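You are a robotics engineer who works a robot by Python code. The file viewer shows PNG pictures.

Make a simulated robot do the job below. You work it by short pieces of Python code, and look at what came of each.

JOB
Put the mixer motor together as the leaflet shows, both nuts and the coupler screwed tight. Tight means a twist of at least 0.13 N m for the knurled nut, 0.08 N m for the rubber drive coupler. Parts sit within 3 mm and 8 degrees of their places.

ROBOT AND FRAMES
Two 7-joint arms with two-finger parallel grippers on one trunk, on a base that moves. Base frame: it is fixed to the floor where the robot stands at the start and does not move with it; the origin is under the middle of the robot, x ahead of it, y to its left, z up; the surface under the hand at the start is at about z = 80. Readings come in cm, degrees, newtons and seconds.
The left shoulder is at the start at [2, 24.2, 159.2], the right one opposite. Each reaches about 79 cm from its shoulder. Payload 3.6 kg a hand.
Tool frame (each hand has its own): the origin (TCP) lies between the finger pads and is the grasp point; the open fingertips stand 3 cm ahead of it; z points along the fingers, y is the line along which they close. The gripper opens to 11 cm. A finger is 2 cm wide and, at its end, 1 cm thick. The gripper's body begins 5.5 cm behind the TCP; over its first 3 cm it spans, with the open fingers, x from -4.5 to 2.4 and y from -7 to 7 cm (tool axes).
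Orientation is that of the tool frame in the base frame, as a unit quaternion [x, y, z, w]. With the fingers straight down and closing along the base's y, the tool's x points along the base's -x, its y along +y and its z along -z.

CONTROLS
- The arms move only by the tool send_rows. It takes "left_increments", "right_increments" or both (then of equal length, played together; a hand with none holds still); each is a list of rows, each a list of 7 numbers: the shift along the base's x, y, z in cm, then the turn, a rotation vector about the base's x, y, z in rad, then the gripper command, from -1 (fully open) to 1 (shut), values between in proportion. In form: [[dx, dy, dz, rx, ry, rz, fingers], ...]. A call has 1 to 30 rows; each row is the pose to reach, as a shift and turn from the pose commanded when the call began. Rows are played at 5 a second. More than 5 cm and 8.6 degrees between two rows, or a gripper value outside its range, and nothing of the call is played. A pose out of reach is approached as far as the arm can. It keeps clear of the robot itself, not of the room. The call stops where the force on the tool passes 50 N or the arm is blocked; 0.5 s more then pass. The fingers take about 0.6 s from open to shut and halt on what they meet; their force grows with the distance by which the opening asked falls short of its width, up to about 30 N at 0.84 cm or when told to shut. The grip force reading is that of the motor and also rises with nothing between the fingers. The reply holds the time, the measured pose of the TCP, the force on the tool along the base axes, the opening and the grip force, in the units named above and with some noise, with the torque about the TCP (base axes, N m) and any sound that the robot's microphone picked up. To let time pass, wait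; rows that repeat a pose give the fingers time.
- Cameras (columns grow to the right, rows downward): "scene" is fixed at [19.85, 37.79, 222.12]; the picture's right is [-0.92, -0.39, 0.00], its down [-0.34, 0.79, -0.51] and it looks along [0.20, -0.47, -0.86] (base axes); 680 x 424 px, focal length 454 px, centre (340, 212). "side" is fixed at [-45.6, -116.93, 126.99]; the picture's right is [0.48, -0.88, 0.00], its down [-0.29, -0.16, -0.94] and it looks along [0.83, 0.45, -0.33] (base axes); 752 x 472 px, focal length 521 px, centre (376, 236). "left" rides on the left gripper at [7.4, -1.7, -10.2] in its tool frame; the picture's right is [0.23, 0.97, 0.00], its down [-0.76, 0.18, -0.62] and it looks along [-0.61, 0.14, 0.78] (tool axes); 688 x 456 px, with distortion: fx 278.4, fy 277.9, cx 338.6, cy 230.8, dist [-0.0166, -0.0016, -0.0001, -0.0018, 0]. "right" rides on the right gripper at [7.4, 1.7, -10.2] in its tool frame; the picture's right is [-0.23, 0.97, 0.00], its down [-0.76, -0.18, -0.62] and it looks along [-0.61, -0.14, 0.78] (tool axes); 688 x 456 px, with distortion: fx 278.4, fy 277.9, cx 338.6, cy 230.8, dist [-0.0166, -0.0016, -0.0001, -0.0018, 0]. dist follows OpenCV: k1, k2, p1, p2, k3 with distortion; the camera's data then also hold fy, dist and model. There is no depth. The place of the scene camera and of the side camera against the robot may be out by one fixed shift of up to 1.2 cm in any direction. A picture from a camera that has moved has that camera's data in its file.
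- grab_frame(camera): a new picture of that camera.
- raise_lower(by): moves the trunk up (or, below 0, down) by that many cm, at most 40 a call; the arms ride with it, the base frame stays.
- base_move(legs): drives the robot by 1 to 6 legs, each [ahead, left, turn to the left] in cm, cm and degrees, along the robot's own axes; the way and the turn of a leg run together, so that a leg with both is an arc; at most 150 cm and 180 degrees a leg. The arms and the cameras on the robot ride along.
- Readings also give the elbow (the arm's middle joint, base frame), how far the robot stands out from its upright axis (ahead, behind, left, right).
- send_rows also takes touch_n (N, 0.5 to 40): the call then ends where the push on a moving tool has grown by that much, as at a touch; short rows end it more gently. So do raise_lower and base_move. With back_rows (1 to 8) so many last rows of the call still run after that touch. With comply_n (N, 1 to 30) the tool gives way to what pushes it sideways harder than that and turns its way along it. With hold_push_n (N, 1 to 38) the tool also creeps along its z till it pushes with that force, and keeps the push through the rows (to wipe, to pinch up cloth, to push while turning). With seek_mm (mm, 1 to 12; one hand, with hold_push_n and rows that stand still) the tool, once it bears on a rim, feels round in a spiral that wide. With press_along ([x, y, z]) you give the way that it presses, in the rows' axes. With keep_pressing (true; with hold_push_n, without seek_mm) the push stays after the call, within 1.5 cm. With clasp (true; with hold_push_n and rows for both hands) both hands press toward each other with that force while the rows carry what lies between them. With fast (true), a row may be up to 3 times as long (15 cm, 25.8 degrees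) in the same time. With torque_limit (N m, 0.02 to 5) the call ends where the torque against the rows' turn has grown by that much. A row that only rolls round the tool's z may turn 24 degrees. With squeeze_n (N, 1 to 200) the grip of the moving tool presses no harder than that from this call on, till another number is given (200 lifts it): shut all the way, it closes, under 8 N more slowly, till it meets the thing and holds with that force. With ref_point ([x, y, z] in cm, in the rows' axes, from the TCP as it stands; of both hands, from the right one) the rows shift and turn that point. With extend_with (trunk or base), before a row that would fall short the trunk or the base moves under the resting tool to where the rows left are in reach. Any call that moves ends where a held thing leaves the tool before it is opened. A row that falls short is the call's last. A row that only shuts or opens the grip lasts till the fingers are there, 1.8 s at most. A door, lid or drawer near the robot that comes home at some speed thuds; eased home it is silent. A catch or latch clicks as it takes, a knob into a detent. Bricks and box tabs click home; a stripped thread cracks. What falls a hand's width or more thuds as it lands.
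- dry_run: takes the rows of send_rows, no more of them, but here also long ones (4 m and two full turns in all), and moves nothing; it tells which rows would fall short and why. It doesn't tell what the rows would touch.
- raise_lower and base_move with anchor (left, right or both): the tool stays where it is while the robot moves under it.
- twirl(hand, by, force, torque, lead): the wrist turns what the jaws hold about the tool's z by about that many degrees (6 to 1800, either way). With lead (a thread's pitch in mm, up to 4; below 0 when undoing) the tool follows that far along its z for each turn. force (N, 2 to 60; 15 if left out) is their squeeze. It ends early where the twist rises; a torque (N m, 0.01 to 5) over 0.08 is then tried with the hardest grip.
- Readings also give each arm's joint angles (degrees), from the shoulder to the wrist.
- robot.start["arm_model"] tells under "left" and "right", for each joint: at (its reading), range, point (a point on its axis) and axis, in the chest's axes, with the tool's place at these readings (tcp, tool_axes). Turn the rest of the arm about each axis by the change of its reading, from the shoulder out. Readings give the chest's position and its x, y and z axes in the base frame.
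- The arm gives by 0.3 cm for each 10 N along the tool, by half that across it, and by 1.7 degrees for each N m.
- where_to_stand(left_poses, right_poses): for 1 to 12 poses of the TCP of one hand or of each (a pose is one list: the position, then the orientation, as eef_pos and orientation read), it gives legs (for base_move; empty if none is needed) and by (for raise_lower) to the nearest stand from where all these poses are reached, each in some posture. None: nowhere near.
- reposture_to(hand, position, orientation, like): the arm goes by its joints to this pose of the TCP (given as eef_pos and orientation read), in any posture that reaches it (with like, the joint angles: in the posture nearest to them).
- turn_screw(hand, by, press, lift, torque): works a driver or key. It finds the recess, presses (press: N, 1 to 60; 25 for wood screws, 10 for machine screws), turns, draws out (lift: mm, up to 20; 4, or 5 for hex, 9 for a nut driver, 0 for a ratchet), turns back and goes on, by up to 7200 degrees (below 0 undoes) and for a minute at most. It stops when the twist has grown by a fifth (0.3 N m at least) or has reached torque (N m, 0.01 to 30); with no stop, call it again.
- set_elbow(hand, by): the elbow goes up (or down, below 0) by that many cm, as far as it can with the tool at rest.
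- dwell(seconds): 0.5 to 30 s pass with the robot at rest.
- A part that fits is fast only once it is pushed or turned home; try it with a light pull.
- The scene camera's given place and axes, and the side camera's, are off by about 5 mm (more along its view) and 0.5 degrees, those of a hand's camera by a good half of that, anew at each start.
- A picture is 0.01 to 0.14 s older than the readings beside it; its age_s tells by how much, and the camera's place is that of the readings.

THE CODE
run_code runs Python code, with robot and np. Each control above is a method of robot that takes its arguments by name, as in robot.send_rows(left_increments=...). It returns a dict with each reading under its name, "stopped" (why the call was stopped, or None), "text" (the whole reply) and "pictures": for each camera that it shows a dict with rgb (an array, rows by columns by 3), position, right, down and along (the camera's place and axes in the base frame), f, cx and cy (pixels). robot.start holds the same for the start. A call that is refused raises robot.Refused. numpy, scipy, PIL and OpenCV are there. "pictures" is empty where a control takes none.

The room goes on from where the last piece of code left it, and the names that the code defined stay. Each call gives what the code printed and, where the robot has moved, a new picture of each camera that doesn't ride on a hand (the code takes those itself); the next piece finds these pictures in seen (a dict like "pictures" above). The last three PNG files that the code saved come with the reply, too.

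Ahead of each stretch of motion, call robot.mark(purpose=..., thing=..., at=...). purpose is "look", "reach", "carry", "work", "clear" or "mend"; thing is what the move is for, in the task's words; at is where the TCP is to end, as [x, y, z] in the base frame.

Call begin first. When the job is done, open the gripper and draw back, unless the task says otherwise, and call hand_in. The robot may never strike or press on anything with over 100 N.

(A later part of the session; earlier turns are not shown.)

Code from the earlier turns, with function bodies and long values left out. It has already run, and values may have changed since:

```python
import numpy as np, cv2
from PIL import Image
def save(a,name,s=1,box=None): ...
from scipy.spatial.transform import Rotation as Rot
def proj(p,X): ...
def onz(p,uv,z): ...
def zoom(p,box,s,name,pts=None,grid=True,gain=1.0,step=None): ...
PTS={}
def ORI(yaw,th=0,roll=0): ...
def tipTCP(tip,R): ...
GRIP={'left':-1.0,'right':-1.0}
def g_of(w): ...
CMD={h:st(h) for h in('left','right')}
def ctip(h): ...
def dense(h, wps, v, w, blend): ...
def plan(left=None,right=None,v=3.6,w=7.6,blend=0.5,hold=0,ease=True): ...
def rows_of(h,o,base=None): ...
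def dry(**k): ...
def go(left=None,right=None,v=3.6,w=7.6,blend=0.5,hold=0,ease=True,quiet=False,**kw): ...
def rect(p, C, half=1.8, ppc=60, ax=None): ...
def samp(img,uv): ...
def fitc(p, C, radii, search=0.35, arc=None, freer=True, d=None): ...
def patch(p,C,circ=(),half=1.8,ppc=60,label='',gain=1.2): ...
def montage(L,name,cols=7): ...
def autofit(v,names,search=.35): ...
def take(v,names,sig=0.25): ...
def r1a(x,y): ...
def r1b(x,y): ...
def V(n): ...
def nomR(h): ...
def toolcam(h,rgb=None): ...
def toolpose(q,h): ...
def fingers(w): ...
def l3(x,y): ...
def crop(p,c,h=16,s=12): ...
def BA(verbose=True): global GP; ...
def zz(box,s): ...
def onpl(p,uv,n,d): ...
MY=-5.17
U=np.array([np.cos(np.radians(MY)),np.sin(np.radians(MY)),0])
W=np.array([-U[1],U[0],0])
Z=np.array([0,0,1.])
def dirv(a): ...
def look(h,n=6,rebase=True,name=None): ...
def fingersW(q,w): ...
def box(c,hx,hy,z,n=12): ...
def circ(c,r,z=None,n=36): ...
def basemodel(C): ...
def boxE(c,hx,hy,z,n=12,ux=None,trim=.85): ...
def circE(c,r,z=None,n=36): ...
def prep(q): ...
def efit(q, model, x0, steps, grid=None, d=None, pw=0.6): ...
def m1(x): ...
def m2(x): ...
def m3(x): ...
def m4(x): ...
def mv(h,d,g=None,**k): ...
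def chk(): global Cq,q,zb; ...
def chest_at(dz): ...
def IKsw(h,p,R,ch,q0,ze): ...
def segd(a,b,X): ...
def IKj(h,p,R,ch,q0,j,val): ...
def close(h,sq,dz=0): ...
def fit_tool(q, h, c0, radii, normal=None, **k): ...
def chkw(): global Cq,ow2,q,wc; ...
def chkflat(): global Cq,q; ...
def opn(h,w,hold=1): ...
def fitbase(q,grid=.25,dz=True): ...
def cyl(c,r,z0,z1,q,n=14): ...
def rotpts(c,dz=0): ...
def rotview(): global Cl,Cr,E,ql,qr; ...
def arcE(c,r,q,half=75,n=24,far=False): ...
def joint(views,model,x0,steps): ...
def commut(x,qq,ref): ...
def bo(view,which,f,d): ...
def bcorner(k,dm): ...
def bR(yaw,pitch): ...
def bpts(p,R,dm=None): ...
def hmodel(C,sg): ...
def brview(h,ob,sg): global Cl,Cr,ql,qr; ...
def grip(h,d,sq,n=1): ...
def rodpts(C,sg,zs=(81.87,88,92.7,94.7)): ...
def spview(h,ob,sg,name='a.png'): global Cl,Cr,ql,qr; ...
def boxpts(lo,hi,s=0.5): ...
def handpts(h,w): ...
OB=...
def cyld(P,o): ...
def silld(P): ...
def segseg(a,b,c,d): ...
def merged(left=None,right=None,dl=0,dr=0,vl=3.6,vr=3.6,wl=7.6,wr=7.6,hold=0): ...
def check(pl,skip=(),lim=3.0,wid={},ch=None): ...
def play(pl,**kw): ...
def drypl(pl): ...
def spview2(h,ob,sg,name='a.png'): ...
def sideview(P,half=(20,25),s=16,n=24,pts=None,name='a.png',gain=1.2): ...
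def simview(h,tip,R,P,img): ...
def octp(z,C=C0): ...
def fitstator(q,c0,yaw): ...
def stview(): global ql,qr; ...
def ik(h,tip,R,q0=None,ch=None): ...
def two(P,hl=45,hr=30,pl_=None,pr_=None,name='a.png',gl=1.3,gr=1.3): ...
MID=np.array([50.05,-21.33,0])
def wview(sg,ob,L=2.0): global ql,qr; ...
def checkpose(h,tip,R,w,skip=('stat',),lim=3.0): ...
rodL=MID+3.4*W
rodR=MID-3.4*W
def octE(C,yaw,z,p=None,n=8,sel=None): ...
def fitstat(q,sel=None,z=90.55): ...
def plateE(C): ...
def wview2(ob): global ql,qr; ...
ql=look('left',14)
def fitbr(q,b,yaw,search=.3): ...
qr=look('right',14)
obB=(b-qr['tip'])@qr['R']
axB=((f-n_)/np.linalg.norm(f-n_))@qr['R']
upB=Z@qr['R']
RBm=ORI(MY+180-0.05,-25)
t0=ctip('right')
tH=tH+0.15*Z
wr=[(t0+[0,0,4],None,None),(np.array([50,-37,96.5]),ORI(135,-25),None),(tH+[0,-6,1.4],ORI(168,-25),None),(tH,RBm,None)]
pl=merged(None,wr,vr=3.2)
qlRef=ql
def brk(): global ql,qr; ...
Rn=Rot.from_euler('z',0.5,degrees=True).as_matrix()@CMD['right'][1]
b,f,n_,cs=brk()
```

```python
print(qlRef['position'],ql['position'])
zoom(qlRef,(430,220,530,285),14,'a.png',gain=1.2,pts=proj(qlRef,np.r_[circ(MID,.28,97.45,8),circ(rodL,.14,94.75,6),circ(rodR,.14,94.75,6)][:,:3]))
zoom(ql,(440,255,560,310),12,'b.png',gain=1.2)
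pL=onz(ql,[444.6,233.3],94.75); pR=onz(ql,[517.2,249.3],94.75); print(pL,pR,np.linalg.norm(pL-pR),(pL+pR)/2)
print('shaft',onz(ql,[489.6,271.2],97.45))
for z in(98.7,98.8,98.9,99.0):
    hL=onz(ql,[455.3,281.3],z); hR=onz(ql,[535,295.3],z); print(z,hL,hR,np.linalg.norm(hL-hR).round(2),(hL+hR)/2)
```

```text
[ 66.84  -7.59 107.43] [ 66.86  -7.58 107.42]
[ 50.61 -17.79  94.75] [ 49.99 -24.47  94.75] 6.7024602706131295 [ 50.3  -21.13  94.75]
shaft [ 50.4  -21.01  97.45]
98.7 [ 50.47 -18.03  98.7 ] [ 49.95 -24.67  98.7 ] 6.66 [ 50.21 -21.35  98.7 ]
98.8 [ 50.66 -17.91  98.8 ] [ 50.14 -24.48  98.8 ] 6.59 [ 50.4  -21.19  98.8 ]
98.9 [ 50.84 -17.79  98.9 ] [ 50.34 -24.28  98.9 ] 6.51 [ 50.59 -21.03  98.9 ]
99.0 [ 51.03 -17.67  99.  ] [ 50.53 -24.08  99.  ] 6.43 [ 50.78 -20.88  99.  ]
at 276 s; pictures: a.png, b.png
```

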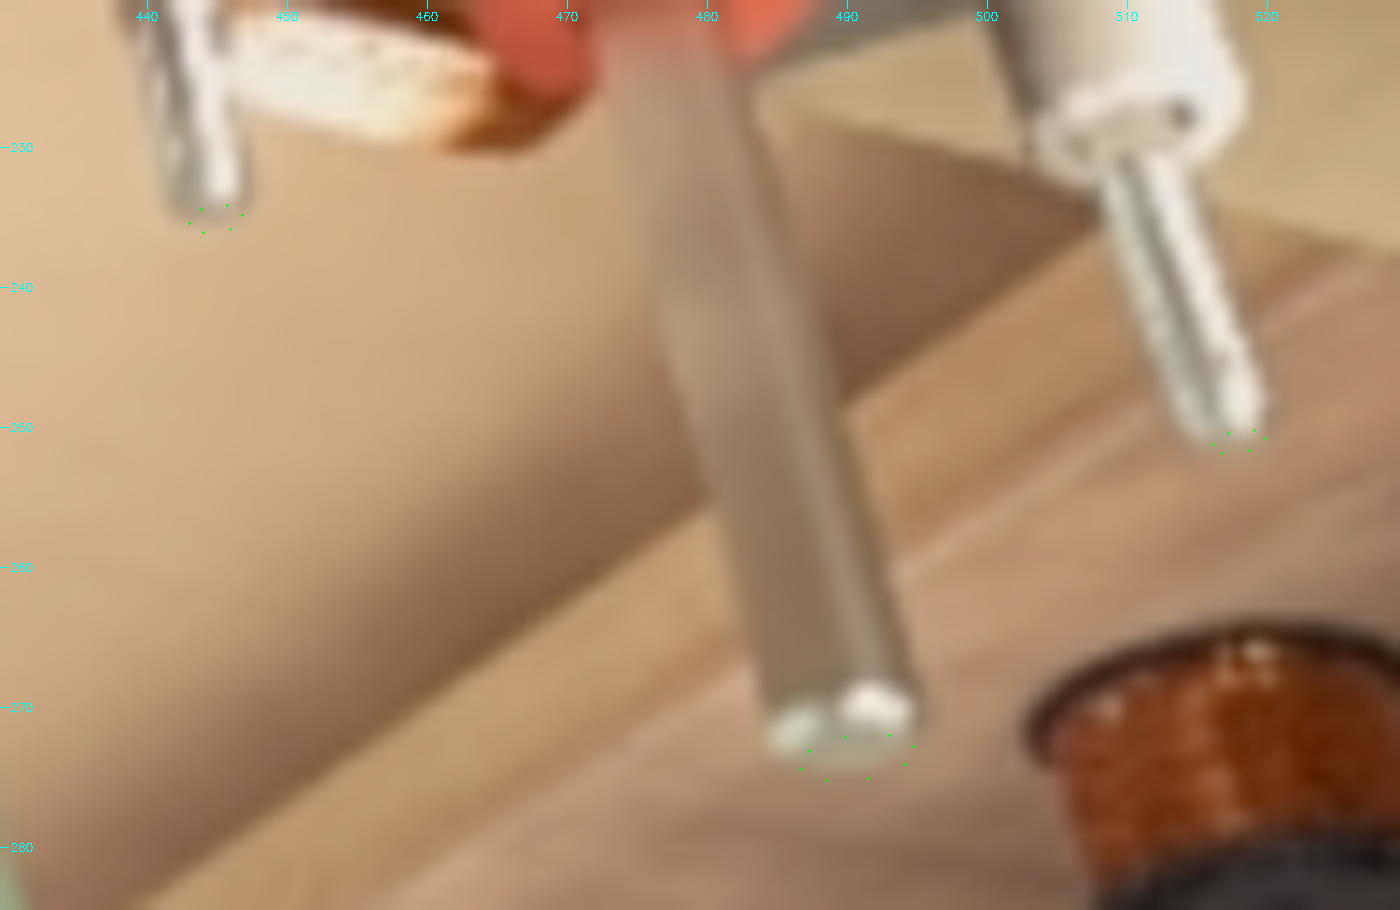

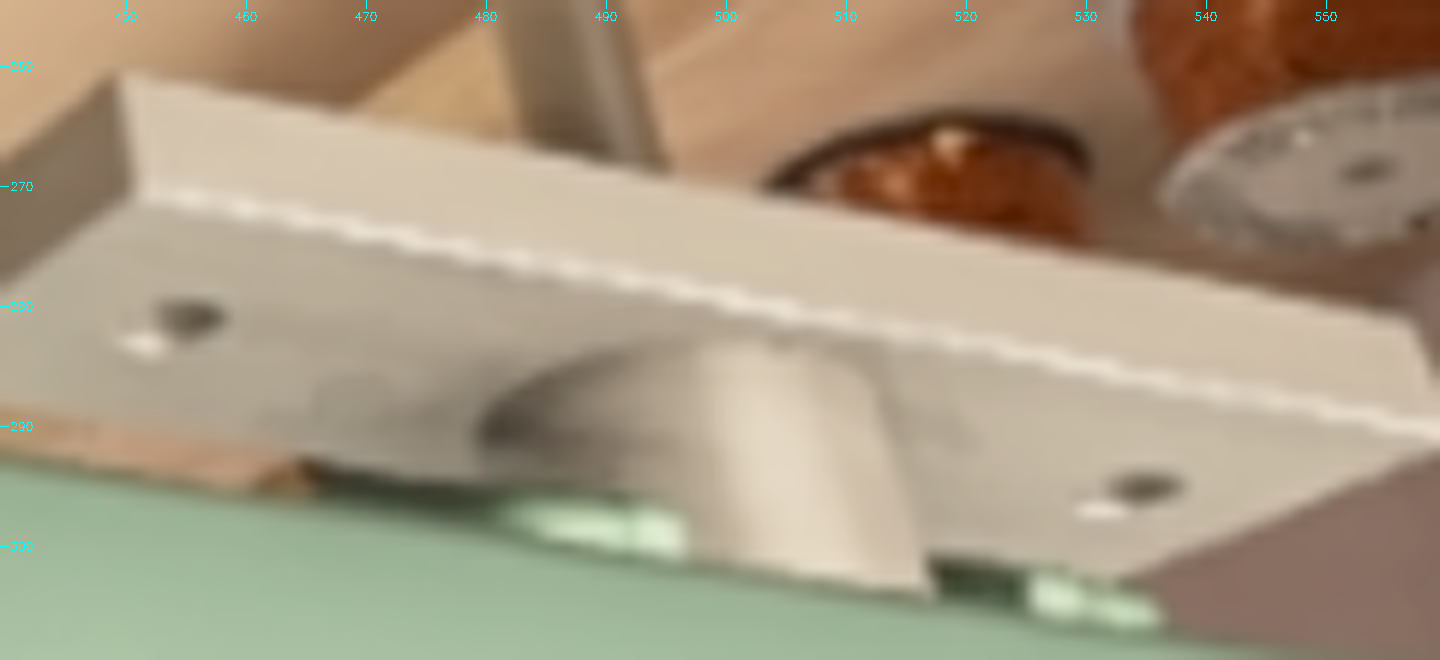

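```python
t0=ctip('right')
r=go(right=[(t0+[0,0.02,-1.2],None,None)],v=0.2,touch_n=3)
if not r['stopped']:
    r=go(right=[(t0+[0,0.02,-3.0],None,None)],v=0.35,touch_n=5)
b,f,n_,cs=brk()
```

```text
t 277.9 stopped: None
  right tcp [ 49.16 -21.34 101.22] tip [ 50.42 -21.43  98.5 ] z [ 0.42 -0.03 -0.91] y [-0.08 -1.   -0.  ] F [0.0, -0.3, -1.5] T [0.03, -0.01, -0.01] w 2.12 gf 22.7 
     q [106.5, 35.7, -87.2, 130.2, 112.1, -117.2, -42.7] elb [40.59, -49.48, 116.98]
  | right joints allow a turn about the tool's z of: [220.0, -150.0]
  err right [ 0.19 -0.06 -0.02] [0.1  0.03 0.08]
t 280.0 stopped: None
  right tcp [ 49.12 -21.31  99.35] tip [ 50.38 -21.4   96.63] z [ 0.42 -0.03 -0.91] y [-0.08 -1.   -0.  ] F [-0.5, -0.2, -1.3] T [0.0, 0.01, 0.0] w 2.12 gf 23.0 
     q [103.6, 35.5, -88.4, 130.5, 108.2, -116.4, -42.5] elb [40.66, -49.72, 115.83]
  | right joints allow a turn about the tool's z of: [220.0, -150.0]
  err right [ 0.15 -0.03 -0.09] [0.1  0.03 0.08]
left160 tip [56.54 -8.59 97.2 ] vs cmd [-0.01  0.    0.  ] [-0.01 -0.09 -0.01]
right161 tip [ 50.43 -21.3   96.82] vs cmd [0.2  0.07 0.1 ] [ 0.16 -0.02  0.02]
pred [ 50.2  -21.26  97.76] up [-0.   -0.01  1.  ]
boss [ 50.21 -21.29  97.76] [0.45 1.1 ] holes [ 50.53 -17.9   95.99] [0.3] [ 49.9  -24.65  95.99] [0.3] mid [ 50.22 -21.28  95.99] d 6.78 yaw 84.73 [10.9 11.6 12.2]
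stator [ 50.29 -21.24  90.55] 6.058982849121094 boss-stator [-0.07 -0.05  7.21]
at 280 s; pictures: scene, side, a.png
```

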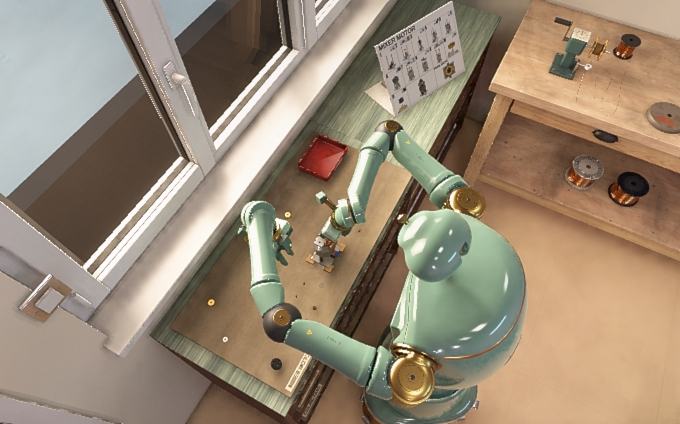

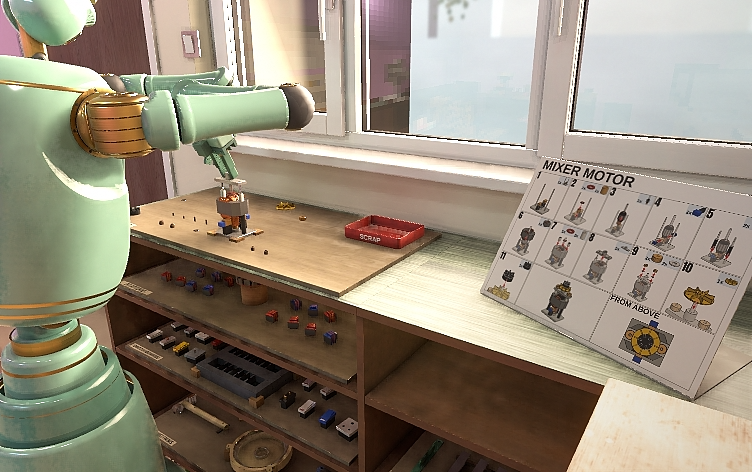

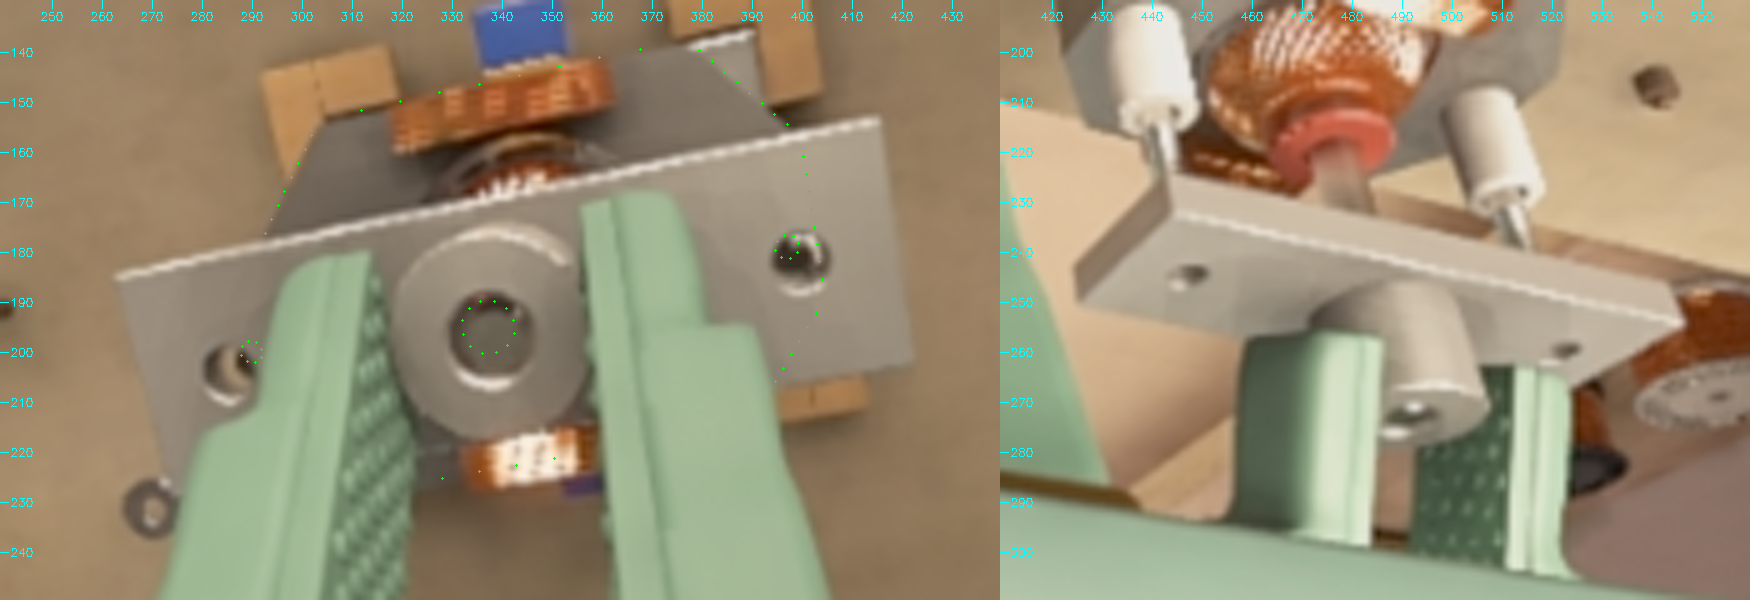

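```python
t0=ctip('right')
r=go(right=[(t0+[0,0.01,-1.2],None,None)],v=0.2,touch_n=4)
if not r['stopped']:
    r=go(right=[(t0+[0,0.01,-3.0],None,None)],v=0.22,touch_n=7,comply_n=2.5)
b,f,n_,cs=brk()
```

```text
t 282.3 stopped: None
  right tcp [ 48.98 -21.36  98.16] tip [ 50.24 -21.45  95.44] z [ 0.42 -0.03 -0.91] y [-0.08 -1.   -0.  ] F [-0.3, -0.3, -0.4] T [0.03, 0.01, 0.0] w 2.12 gf 22.1 
     q [101.9, 35.6, -89.1, 130.7, 105.7, -116.0, -42.5] elb [40.57, -49.88, 115.12]
  | right joints allow a turn about the tool's z of: [220.0, -150.0]
  err right [-0.18 -0.16 -0.18] [0.05 0.15 0.08]
t 284.7 stopped: stopped in row 10 (right hand): the force on the tool changed by as much as was asked; the commanded pose now lies on the row's line, as far along as the tool got
  right tcp [ 49.02 -21.27  96.95] tip [ 50.29 -21.36  94.24] z [ 0.42 -0.03 -0.9 ] y [-0.08 -1.   -0.  ] F [-0.1, -0.7, 2.7] T [-0.02, -0.02, 0.0] w 2.12 gf 22.1 
     q [100.2, 35.5, -89.9, 130.9, 103.1, -115.6, -42.4] elb [40.73, -49.93, 114.35]
  | right joints allow a turn about the tool's z of: [220.0, -150.0]
  | stopped in row 10 (right hand): the force on the tool changed by as much as was asked; the commanded pose now lies on the row's line, as far along as the tool got
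  err right [0. 0. 0.] [0. 0. 0.]
left162 tip [56.56 -8.59 97.18] vs cmd [ 0.02 -0.01 -0.02] [-0.01 -0.04 -0.01]
right163 tip [ 50.38 -21.3   94.44] vs cmd [0.09 0.06 0.2 ] [ 0.06 -0.1   0.09]
pred [ 50.15 -21.26  95.37] up [-0.01 -0.01  1.  ]
boss [ 50.19 -21.29  95.37] [0.44 1.07] holes [ 50.44 -17.91  93.6 ] [0.27] [ 49.77 -24.63  93.6 ] [0.3] mid [ 50.1  -21.27  93.6 ] d 6.75 yaw 84.32 [ 7.3 10.7 10.5]
stator [ 50.22 -21.2   90.55] 6.933254241943359 boss-stator [-0.03 -0.09  4.82]
at 285 s; pictures: scene, side, a.png
```

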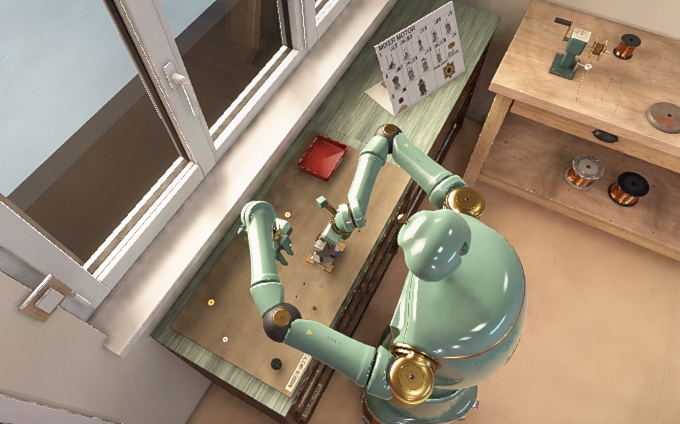

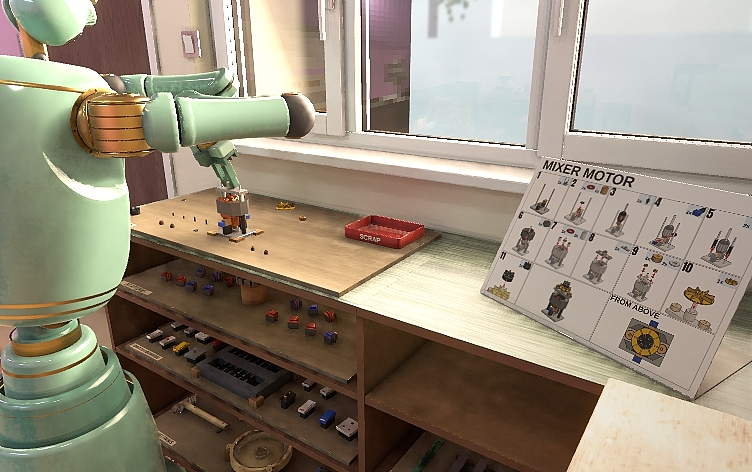

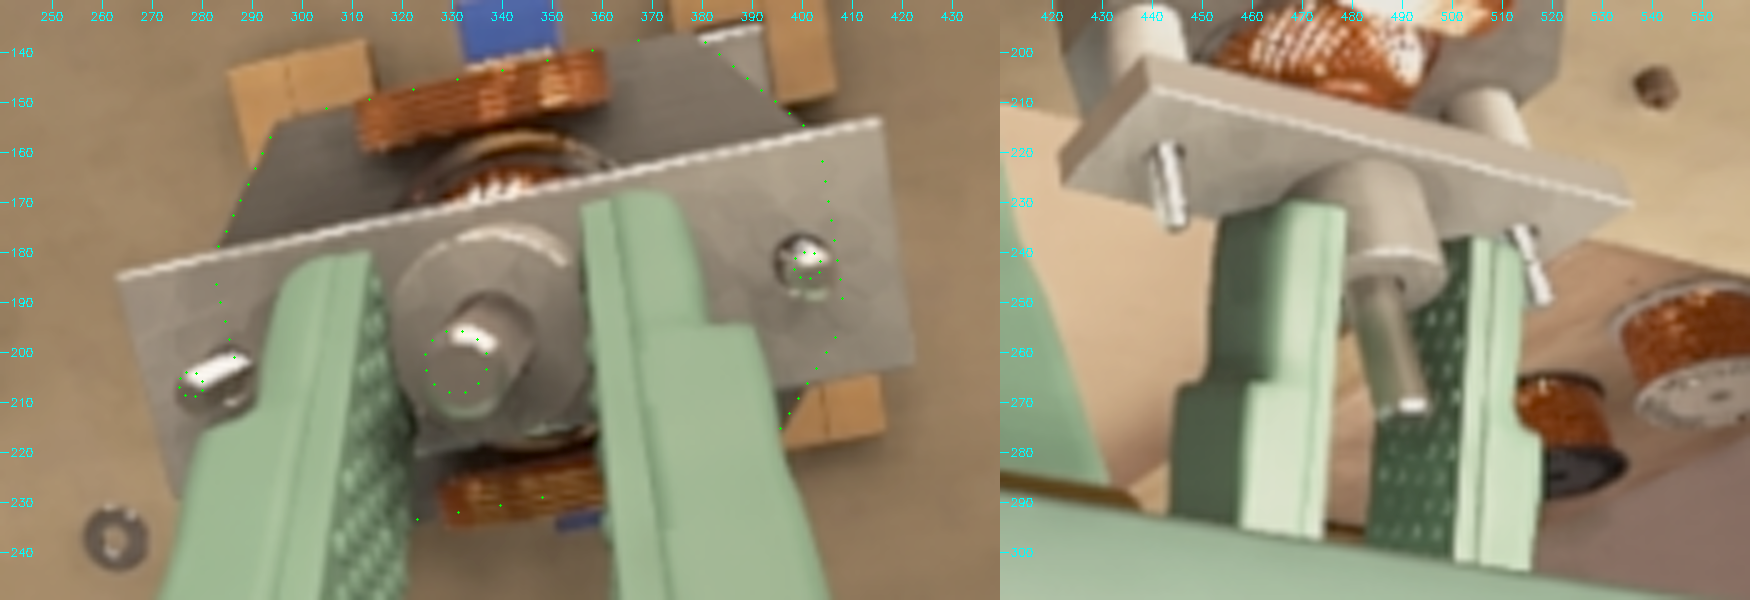

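```python
for i,w_ in enumerate(np.linspace(-3.6,3.6,7)):
    for j,u_ in enumerate((-.6,.6)): OB[f'br{i}{j}']=((MID+w_*W+u_*U)[:2],1.1,93.6)
OB['boss']=(MID[:2],1.1,95.45); OB.pop('core',None)
def minclear(h,tip,R,w,skip=()):
    best=(99,)
    for k,P in handpts(h,w).items():
        P=np.asarray(tip)+P@R.T
        for nm,ob in list(OB.items())+[('sill',None)]:
            if nm in skip: continue
            d=silld(P) if ob is None else cyld(P,ob)
            if d<best[0]: best=(round(float(d),2),k,nm)
    return best
for yaw in range(-100,-290,-15): print(yaw,minclear('left',(46.9,-10.24,81.25),ORI(yaw,0),2.5),*ik('left',(46.9,-10.24,81.25),ORI(yaw,0),[75,15,-80,95,100,-135,yaw+130]))
A=[]
for nm,k in(('right108','swA'),('right163','swA'),('left140','swA'),('left103','swB'),('right102','swB'),('right97','swB')):
    q=V(nm); c,rs,s=fitc(q,np.r_[PTS[k][:2],81.2],[0.28,0.72]); print(nm,c,rs,s); A.append(patch(q,c,[(c,rs)],half=1.3,ppc=110))
montage(A,'a.png')
```

```text
-100 (1.14, 'body', 'br61') [  69.   11.  -75.  101.  106. -128.   28.] 0.0 [41. 18. 99.]
-115 (-0.0, 'body', 'br60') [  69.   11.  -75.  101.  106. -128.   13.] 0.0 [41. 18. 99.]
-130 (0.29, 'body', 'stat') [  69.   11.  -75.  101.  106. -128.   -2.] 0.0 [41. 18. 99.]
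-145 (1.2, 'body', 'stat') [  69.   11.  -75.  101.  106. -128.  -17.] 0.0 [41. 18. 99.]
-160 (1.49, 'body', 'br60') [  69.   11.  -75.  101.  106. -128.  -32.] 0.0 [41. 18. 99.]
-175 (1.18, 'body', 'br60') [  69.   11.  -75.  101.  106. -128.  -47.] 0.0 [41. 18. 99.]
-190 (1.15, 'body', 'br60') [  69.   11.  -75.  101.  106. -128.  -62.] 0.0 [41. 18. 99.]
-205 (0.94, 'upper', 'br60') [  69.   11.  -75.  101.  106. -128.  -77.] 0.0 [41. 18. 99.]
-220 (1.48, 'cam', 'br61') [  69.   11.  -75.  101.  106. -128.  -92.] 0.0 [41. 18. 99.]
-235 (-0.15, 'cam', 'br61') [  69.   11.  -75.  101.  106. -128. -107.] 0.0 [41. 18. 99.]
-250 (-0.15, 'cam', 'br40') [  69.   11.  -75.  101.  106. -128. -122.] 0.0 [41. 18. 99.]
-265 (-0.15, 'cam', 'br40') [  69.   11.  -75.  101.  106. -128. -137.] 0.0 [41. 18. 99.]
-280 (-0.15, 'cam', 'br30') [  69.   11.  -75.  101.  106. -128. -152.] 0.0 [41. 18. 99.]
right108 [ 46.8  -10.06  81.2 ] [0.3  0.74] 8.08711877131135
right163 [ 46.89 -10.01  81.2 ] [0.32 0.72] 10.144183515126361
left140 [ 46.81 -10.14  81.2 ] [0.28 0.73] 10.552087756802658
left103 [67.22 17.29 81.2 ] [0.3  0.71] 7.566931737556835
right102 [67.05 17.2  81.2 ] [0.28 0.75] 11.222971645868544
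right97 [67.01 17.32 81.2 ] [0.34 0.71] 6.520151460959781
at 285 s; pictures: a.png
```

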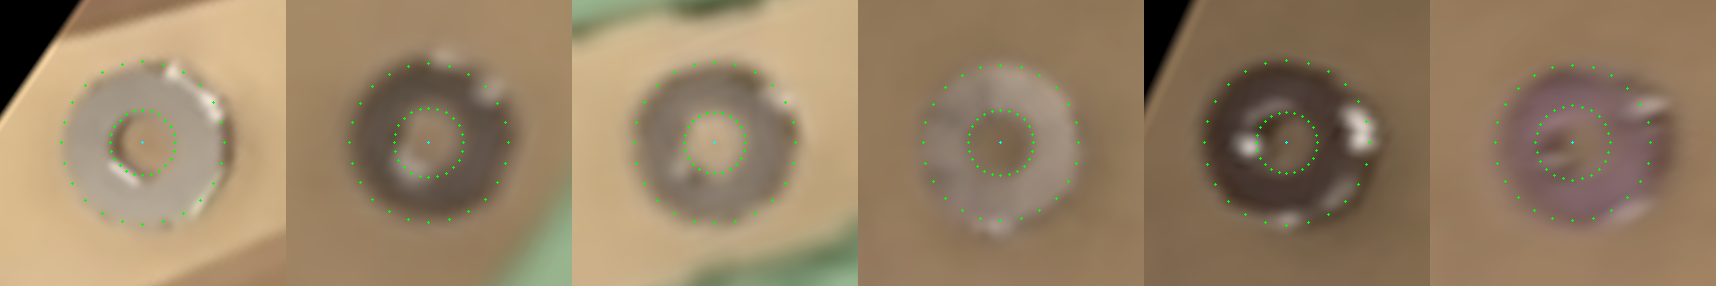

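```python
t0=ctip('right'); Rn=CMD['right'][1]
g0=GRIP['right']; GRIP['right']=g_of(3.0)
NA=np.array([68.59,-29.58,82.05]); RN=ORI(130,0); tN=np.r_[NA[:2],84.0]
wr=[(t0+[0,0,4.8],None,None),(np.array([57,-25,99.]),ORI(160,-16),g_of(3.4)),(np.array([67,-29,90.]),ORI(135,-2),None),(tN+[0,0,1.2],RN,None),(tN,RN,None)]
SA=np.array([46.85,-10.1,81.2]); RSA=ORI(-160,0); tA=np.r_[SA[:2],83.2]
wl=[(np.array([49,-8.3,92.]),ORI(-165,4),None),(tA+[0,0.3,2.5],RSA,None),(tA,RSA,g_of(2.6))]
pl=merged(wl,wr,vl=2.8,vr=3.3,dl=7); check(pl,lim=2.0); drypl(pl)
GRIP['right']=g0
print(minclear('right',np.r_[NA[:2],81.3],RN,3.4))
```

```text
16 rows; arm axes [16.1  4. ] hands [4.1 5. ] {('right', 'finger', 'shaft'): (1.07, 0), ('right', 'finger', 'rodL'): (0.6, 0), ('right', 'finger', 'rodR'): (0.7, 0), ('right', 'finger', 'br00'): (1.17, 0), ('right', 'finger', 'br01'): (1.27, 0), ('right', 'finger', 'br10'): (1.17, 0), ('right', 'finger', 'br11'): (1.17, 0), ('right', 'finger', 'br20'): (1.17, 0), ('right', 'finger', 'br21'): (1.18, 0), ('right', 'finger', 'br30'): (1.23, 0), ('right', 'finger', 'br31'): (1.41, 0), ('right', 'finger', 'br40'): (1.19, 0), ('right', 'finger', 'br41'): (1.19, 0), ('right', 'finger', 'br50'): (1.19, 0), ('right', 'finger', 'br51'): (1.19, 0), ('right', 'finger', 'br60'): (1.19, 0), ('right', 'finger', 'br61'): (1.28, 0), ('right', 'finger', 'boss'): (0.37, 0), ('left', 'body', 'br60'): (1.64, 15)} end q {'left': array([ 93.,  13., -98., 102., 110., -99., -39.]), 'right': array([  90.,   23.,  -85.,   57.,  113., -103.,  -64.])}
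every row is in reach
(3.98, 'cam', 'sill')
at 285 s; pictures: scene, side
```

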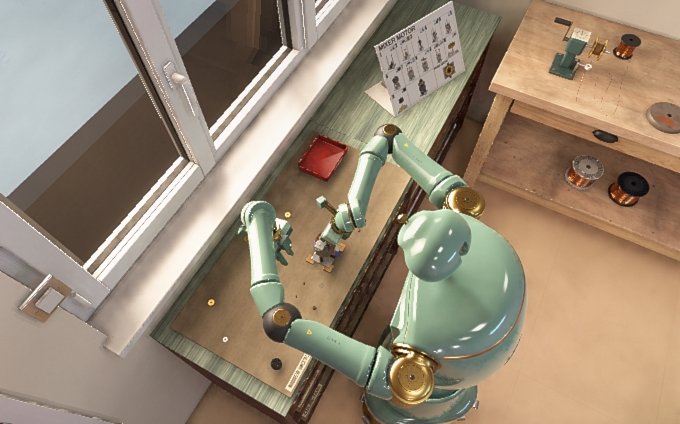

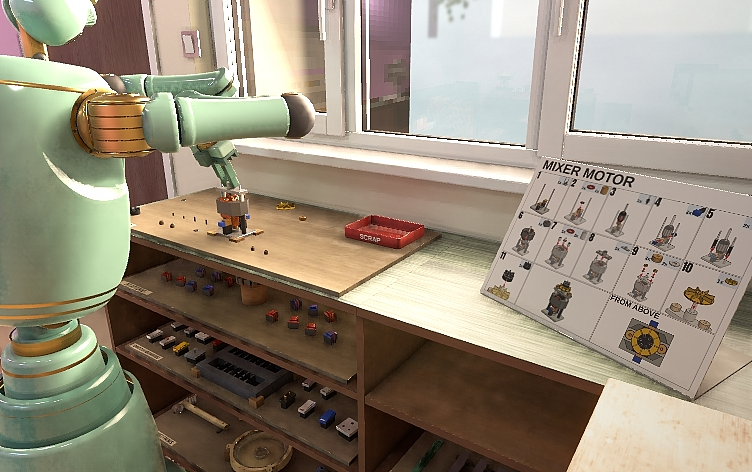

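```python
robot.mark(purpose='clear', thing='top bracket', at=list(tipTCP(t0+4.8*Z,Rn)))
opn('right',3.0)
pl=merged(wl,wr,vl=2.8,vr=3.3,dl=7)
robot.mark(purpose='reach', thing='steel washer', at=list(tipTCP(tA,RSA)))
r=play(pl)
ql=look('left',14); qr=look('right',14)
c,rs,s=fitc(ql,SA,[0.28,0.73]); print(c,rs,s,(c-ql['tip'])@ql['R'])
cn,rn,s=fitc(qr,NA,[0.25,1.0]); print(cn,rn,s,(cn-qr['tip'])@qr['R'])
montage([patch(ql,c,[(c,rs)],half=2.5,ppc=120),patch(qr,cn,[(cn,rn)],half=2.5,ppc=120)],'a.png'); save(ql['rgb'],'b.png',2)
```

```text
t 289.1 stopped: None
  left tcp [ 46.59 -10.16  86.39] tip [ 46.59 -10.17  83.39] z [ 0. -0. -1.] y [ 0.34 -0.94  0.  ] F [-0.7, 0.0, -0.7] T [0.02, -0.02, 0.03] w 2.52 gf 0.1 
     q [93.4, 12.6, -98.7, 102.6, 110.5, -97.6, -39.1] elb [44.33, 18.46, 110.1]
  right tcp [ 68.76 -29.74  86.78] tip [ 68.75 -29.73  83.78] z [-0.  0. -1.] y [-0.77 -0.64  0.  ] F [0.2, 0.3, 1.4] T [0.01, 0.02, 0.01] w 3.34 gf 0.0 
     q [89.2, 22.3, -84.2, 55.5, 112.7, -103.0, -64.6] elb [42.76, -42.97, 108.68]
  | left joints allow a turn about the tool's z of: [140.0, -250.0]
  | right joints allow a turn about the tool's z of: [260.0, -110.0]
  err left [-0.26 -0.06  0.19] [-0.23 -0.04  0.04]
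  err right [ 0.17 -0.16 -0.22] [ 0.1   0.21 -0.16]
left164 tip [ 46.69 -10.07  83.26] vs cmd [-0.16  0.03  0.06] [-0.1  -0.01  0.02]
right165 tip [ 68.63 -29.59  83.99] vs cmd [ 0.04 -0.01 -0.01] [ 0.01  0.17 -0.08]
[ 46.93 -10.19  81.2 ] [0.29 0.7 ] 9.868223709281006 [0.17 0.19 2.06]
[ 68.53 -29.35  82.05] [0.27 1.02] 11.192448640422063 [-0.25 -0.08  1.94]
at 289 s; pictures: scene, side, a.png, b.png
```

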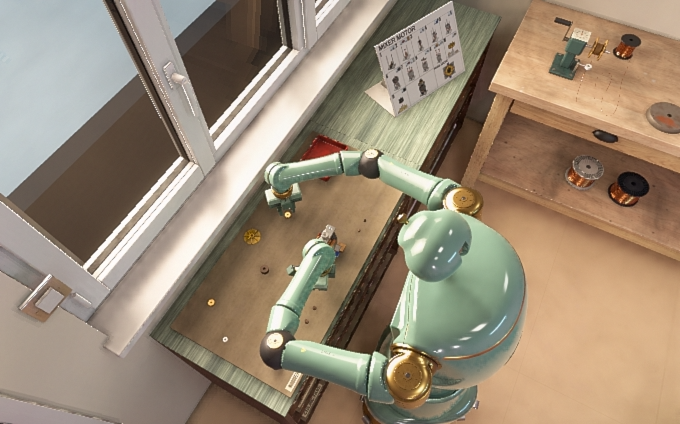

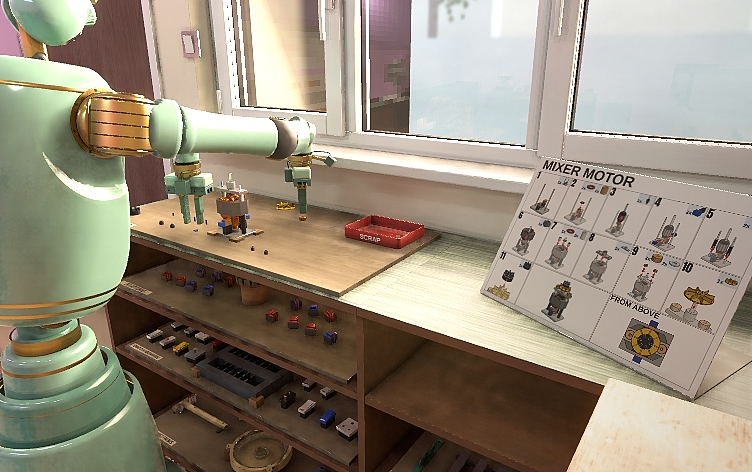

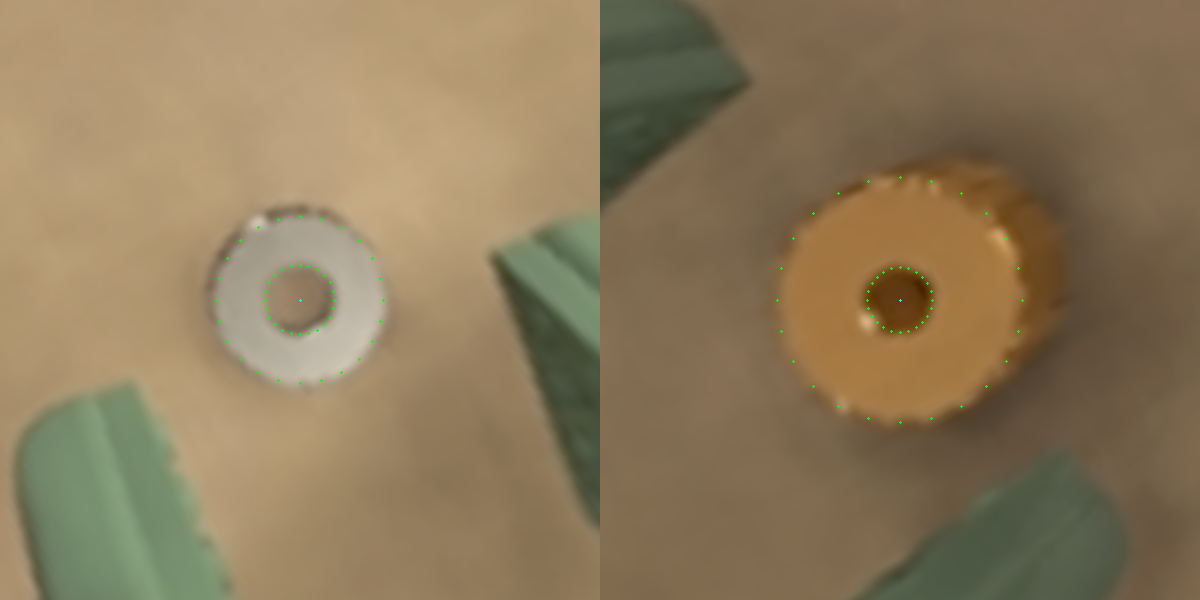

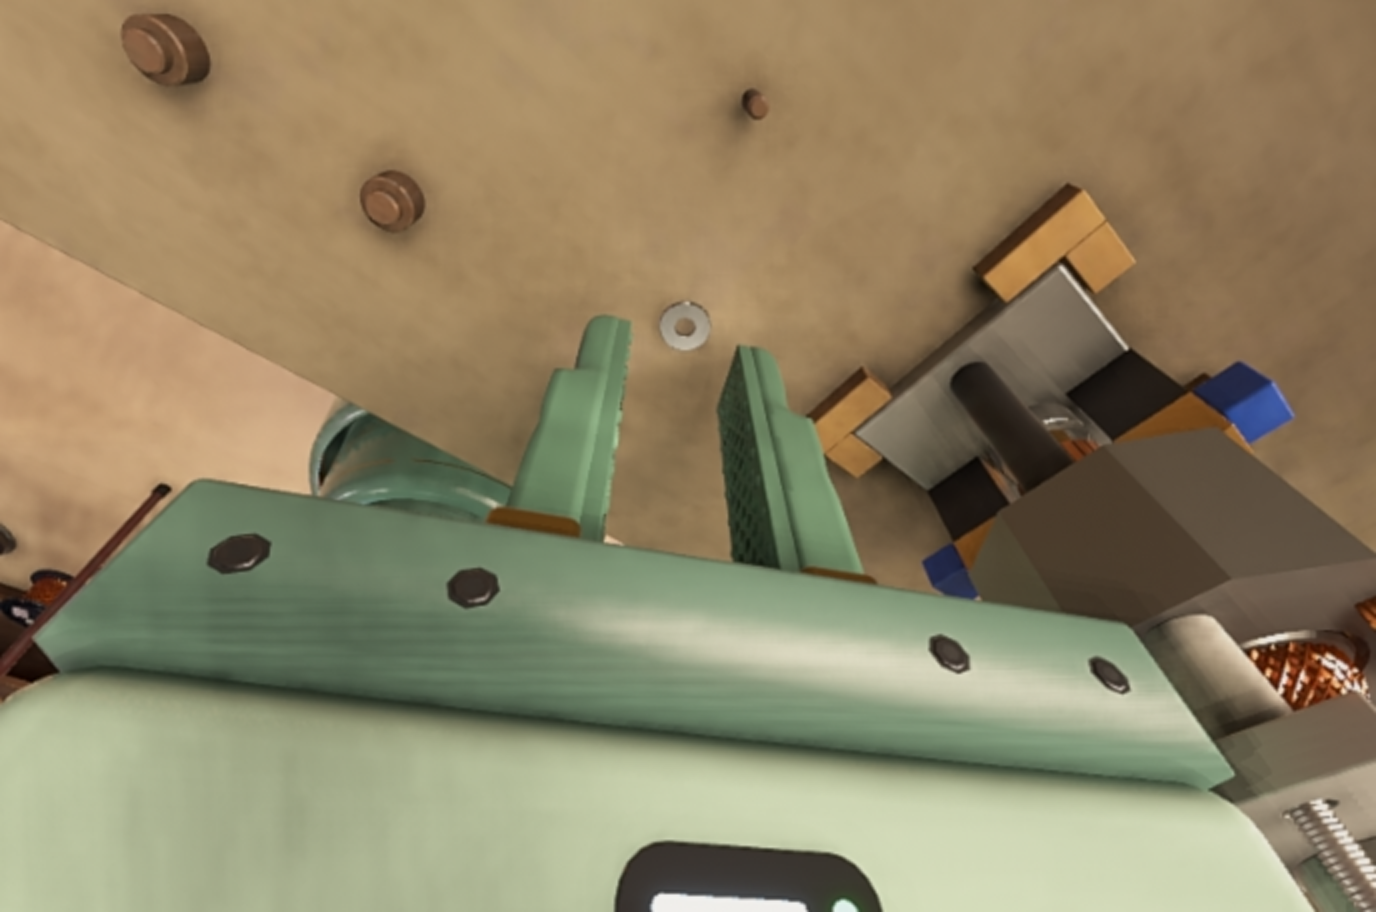

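```python
tgl=np.r_[ctip('left')[:2]+0.75*(c-ctip('left'))[:2],81.65]
tgr=np.r_[ctip('right')[:2]+0.75*(cn-ctip('right'))[:2],81.6]
pl=merged([(tgl+[0,0,.6],None,None),(tgl,None,None)],[(tgr+[0,0,1],None,None),(tgr,None,None)],vl=0.5,vr=0.7); r=play(pl)
ql=look('left',14); qr=look('right',14)
c,rs,s=fitc(ql,c,[0.28,0.72]); print(c,rs,s,(c-ql['tip'])@ql['R'])
cn,rn,s=fitc(qr,cn,[0.26,1.02]); print(cn,rn,s,(cn-qr['tip'])@qr['R'])
cb_,rb_,s=fitc(qr,np.r_[cn[:2],81.1],[1.02],arc=[(-110,10)],freer=False,search=.15); print('bottom',cb_)
montage([patch(ql,c,[(c,rs)],half=2.5,ppc=120),patch(qr,cn,[(cn,rn)],half=2.5,ppc=120)],'a.png')
q=V('left164'); zoom(q,(620,380,688,456),12,'b.png',pts=proj(q,np.array([np.r_[rodL[:2],z] for z in np.arange(93.5,94.8,.25)])));
```

```text
t 290.5 stopped: None
  left tcp [ 46.89 -10.32  84.67] tip [ 46.89 -10.33  81.67] z [ 0. -0. -1.] y [ 0.34 -0.94  0.  ] F [0.4, 0.7, -0.5] T [0.05, -0.04, 0.01] w 2.52 gf 0.2 
     q [91.2, 12.1, -99.3, 100.7, 108.0, -96.6, -40.6] elb [44.13, 17.87, 108.83]
  right tcp [ 68.6  -29.38  84.43] tip [ 68.59 -29.38  81.43] z [-0.  0. -1.] y [-0.77 -0.64  0.  ] F [-0.7, -0.1, 0.4] T [0.0, 0.01, 0.01] w 3.34 gf 0.1 
     q [86.8, 21.1, -84.1, 53.7, 110.0, -100.1, -66.4] elb [42.92, -42.32, 107.76]
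  | left joints allow a turn about the tool's z of: [140.0, -250.0]
  | right joints allow a turn about the tool's z of: [260.0, -100.0]
  err left [ 0.02 -0.16  0.02] [-0.2  -0.04  0.03]
  err right [ 0.05  0.03 -0.17] [ 0.05  0.05 -0.14]
left166 tip [ 46.88 -10.2   81.57] vs cmd [ 0.01 -0.04 -0.08] [-0.19  0.02 -0.1 ]
right167 tip [ 68.45 -29.45  81.64] vs cmd [-0.1  -0.04  0.04] [0.02 0.05 0.02]
[ 46.8  -10.18  81.2 ] [0.28 0.73] 15.004305270400453 [-0.07 -0.05  0.37]
[ 68.41 -29.46  82.05] [0.27 1.  ] 11.159824318783436 [-0.03  0.04 -0.41]
bottom [ 68.4  -29.46  81.1 ]
at 290 s; pictures: scene, side, a.png, b.png
```

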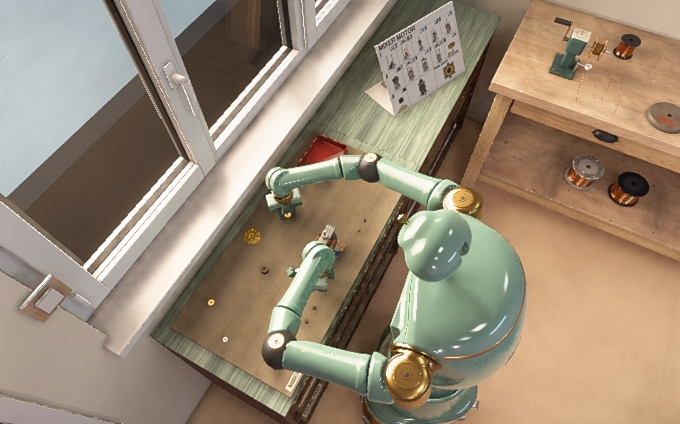

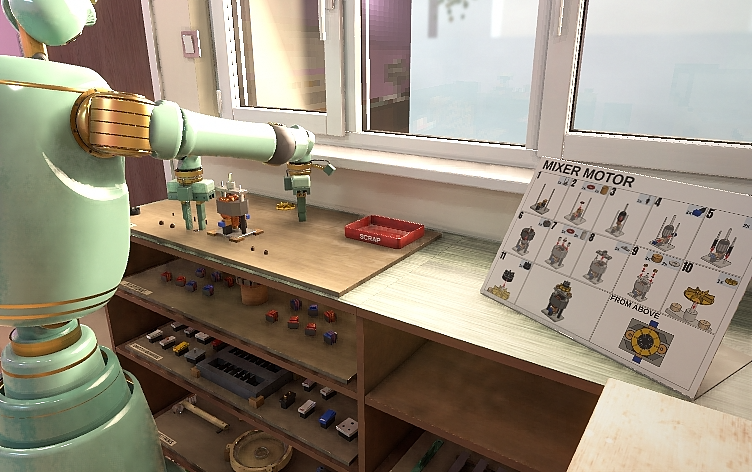

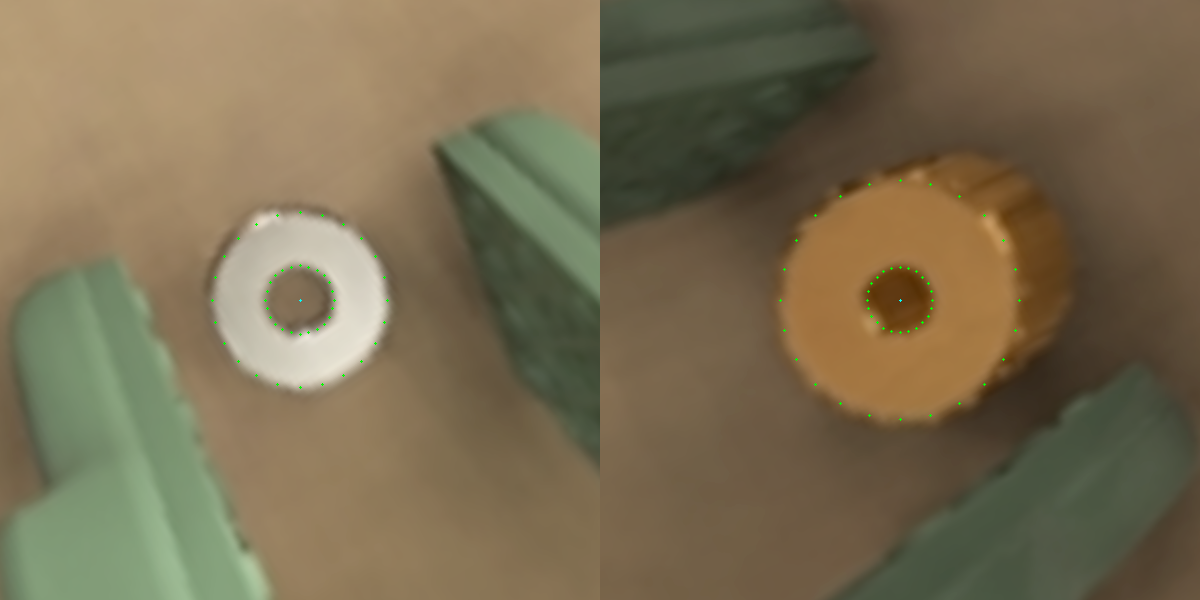

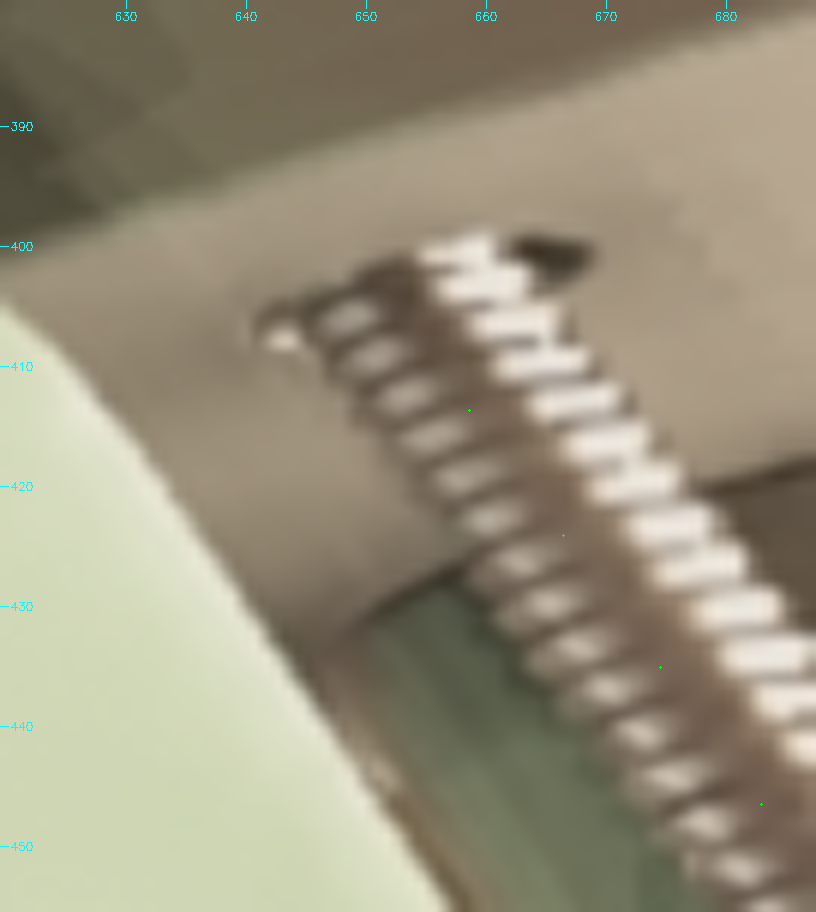

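```python
robot.mark(purpose='reach', thing='knurled nut', at=list(CMD['right'][0]))
r=close('right',20)
robot.mark(purpose='reach', thing='steel washer', at=list(CMD['left'][0]-0.4*Z))
r=mv('left',[-0.02,0.02,-0.7],v=0.1,touch_n=2.5)
r=close('left',5,dz=-0.04)
ql=look('left',14); qr=look('right',14)
cw,rs,s=fit_tool(ql,'left',[0,0,-0.1],[0.28,0.73]); print(cw,rs,s)
c=ql['tip']+ql['R']@cw
cn,rn,s=fitc(qr,cn,[0.26,1.02]); obN=(cn-qr['tip'])@qr['R']; print(cn,rn,s,obN)
montage([patch(ql,c,[(c,rs)],half=2.5,ppc=120),patch(qr,cn,[(cn,rn)],half=2.5,ppc=120)],'a.png')
```

```text
t 291.5 stopped: None
  right tcp [ 68.56 -29.38  84.38] tip [ 68.55 -29.38  81.38] z [-0. -0. -1.] y [-0.77 -0.64  0.  ] F [0.5, -0.4, 0.2] T [-0.02, 0.01, -0.02] w 1.91 gf 17.5 
     q [86.8, 21.1, -84.0, 53.6, 110.1, -100.2, -66.5] elb [42.92, -42.32, 107.76]
  | right joints allow a turn about the tool's z of: [260.0, -100.0]
t 293.7 stopped: stopped in row 9 (left hand): the force on the tool changed by as much as was asked; the commanded pose now lies on the row's line, as far along as the tool got
  left tcp [ 46.77 -10.22  84.23] tip [ 46.77 -10.23  81.23] z [ 0. -0. -1.] y [ 0.34 -0.94  0.  ] F [0.1, 0.2, 0.5] T [0.02, -0.05, 0.01] w 2.52 gf 0.1 
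     q [90.7, 12.1, -99.5, 100.7, 107.3, -96.3, -40.6] elb [44.16, 18.46, 108.6]
  | left joints allow a turn about the tool's z of: [140.0, -250.0]
  | stopped in row 9 (left hand): the force on the tool changed by as much as was asked; the commanded pose now lies on the row's line, as far along as the tool got
  err left [0. 0. 0.] [0. 0. 0.]
t 295.6 stopped: None
  left tcp [ 46.74 -10.2   84.22] tip [ 46.73 -10.2   81.22] z [-0. -0. -1.] y [ 0.34 -0.94 -0.  ] F [0.1, 0.7, 2.4] T [0.02, 0.0, 0.01] w 1.42 gf 6.3 
     q [90.8, 12.0, -99.6, 100.5, 107.5, -96.4, -40.5] elb [44.16, 18.46, 108.6]
  | left joints allow a turn about the tool's z of: [140.0, -250.0]
left168 tip [ 46.77 -10.06  81.24] vs cmd [0.   0.17 0.05] [ 0.24  0.16 -0.03]
right169 tip [ 68.36 -29.32  81.51] vs cmd [-0.09  0.13 -0.13] [ 0.01  0.33 -0.07]
[-0.01 -0.   -0.1 ] [0.28 0.72] 14.891321682265893
[ 68.44 -29.31  82.05] [0.27 1.  ] 10.465624401483401 [ 0.04 -0.06 -0.54]
at 296 s; pictures: scene, side, a.png
```

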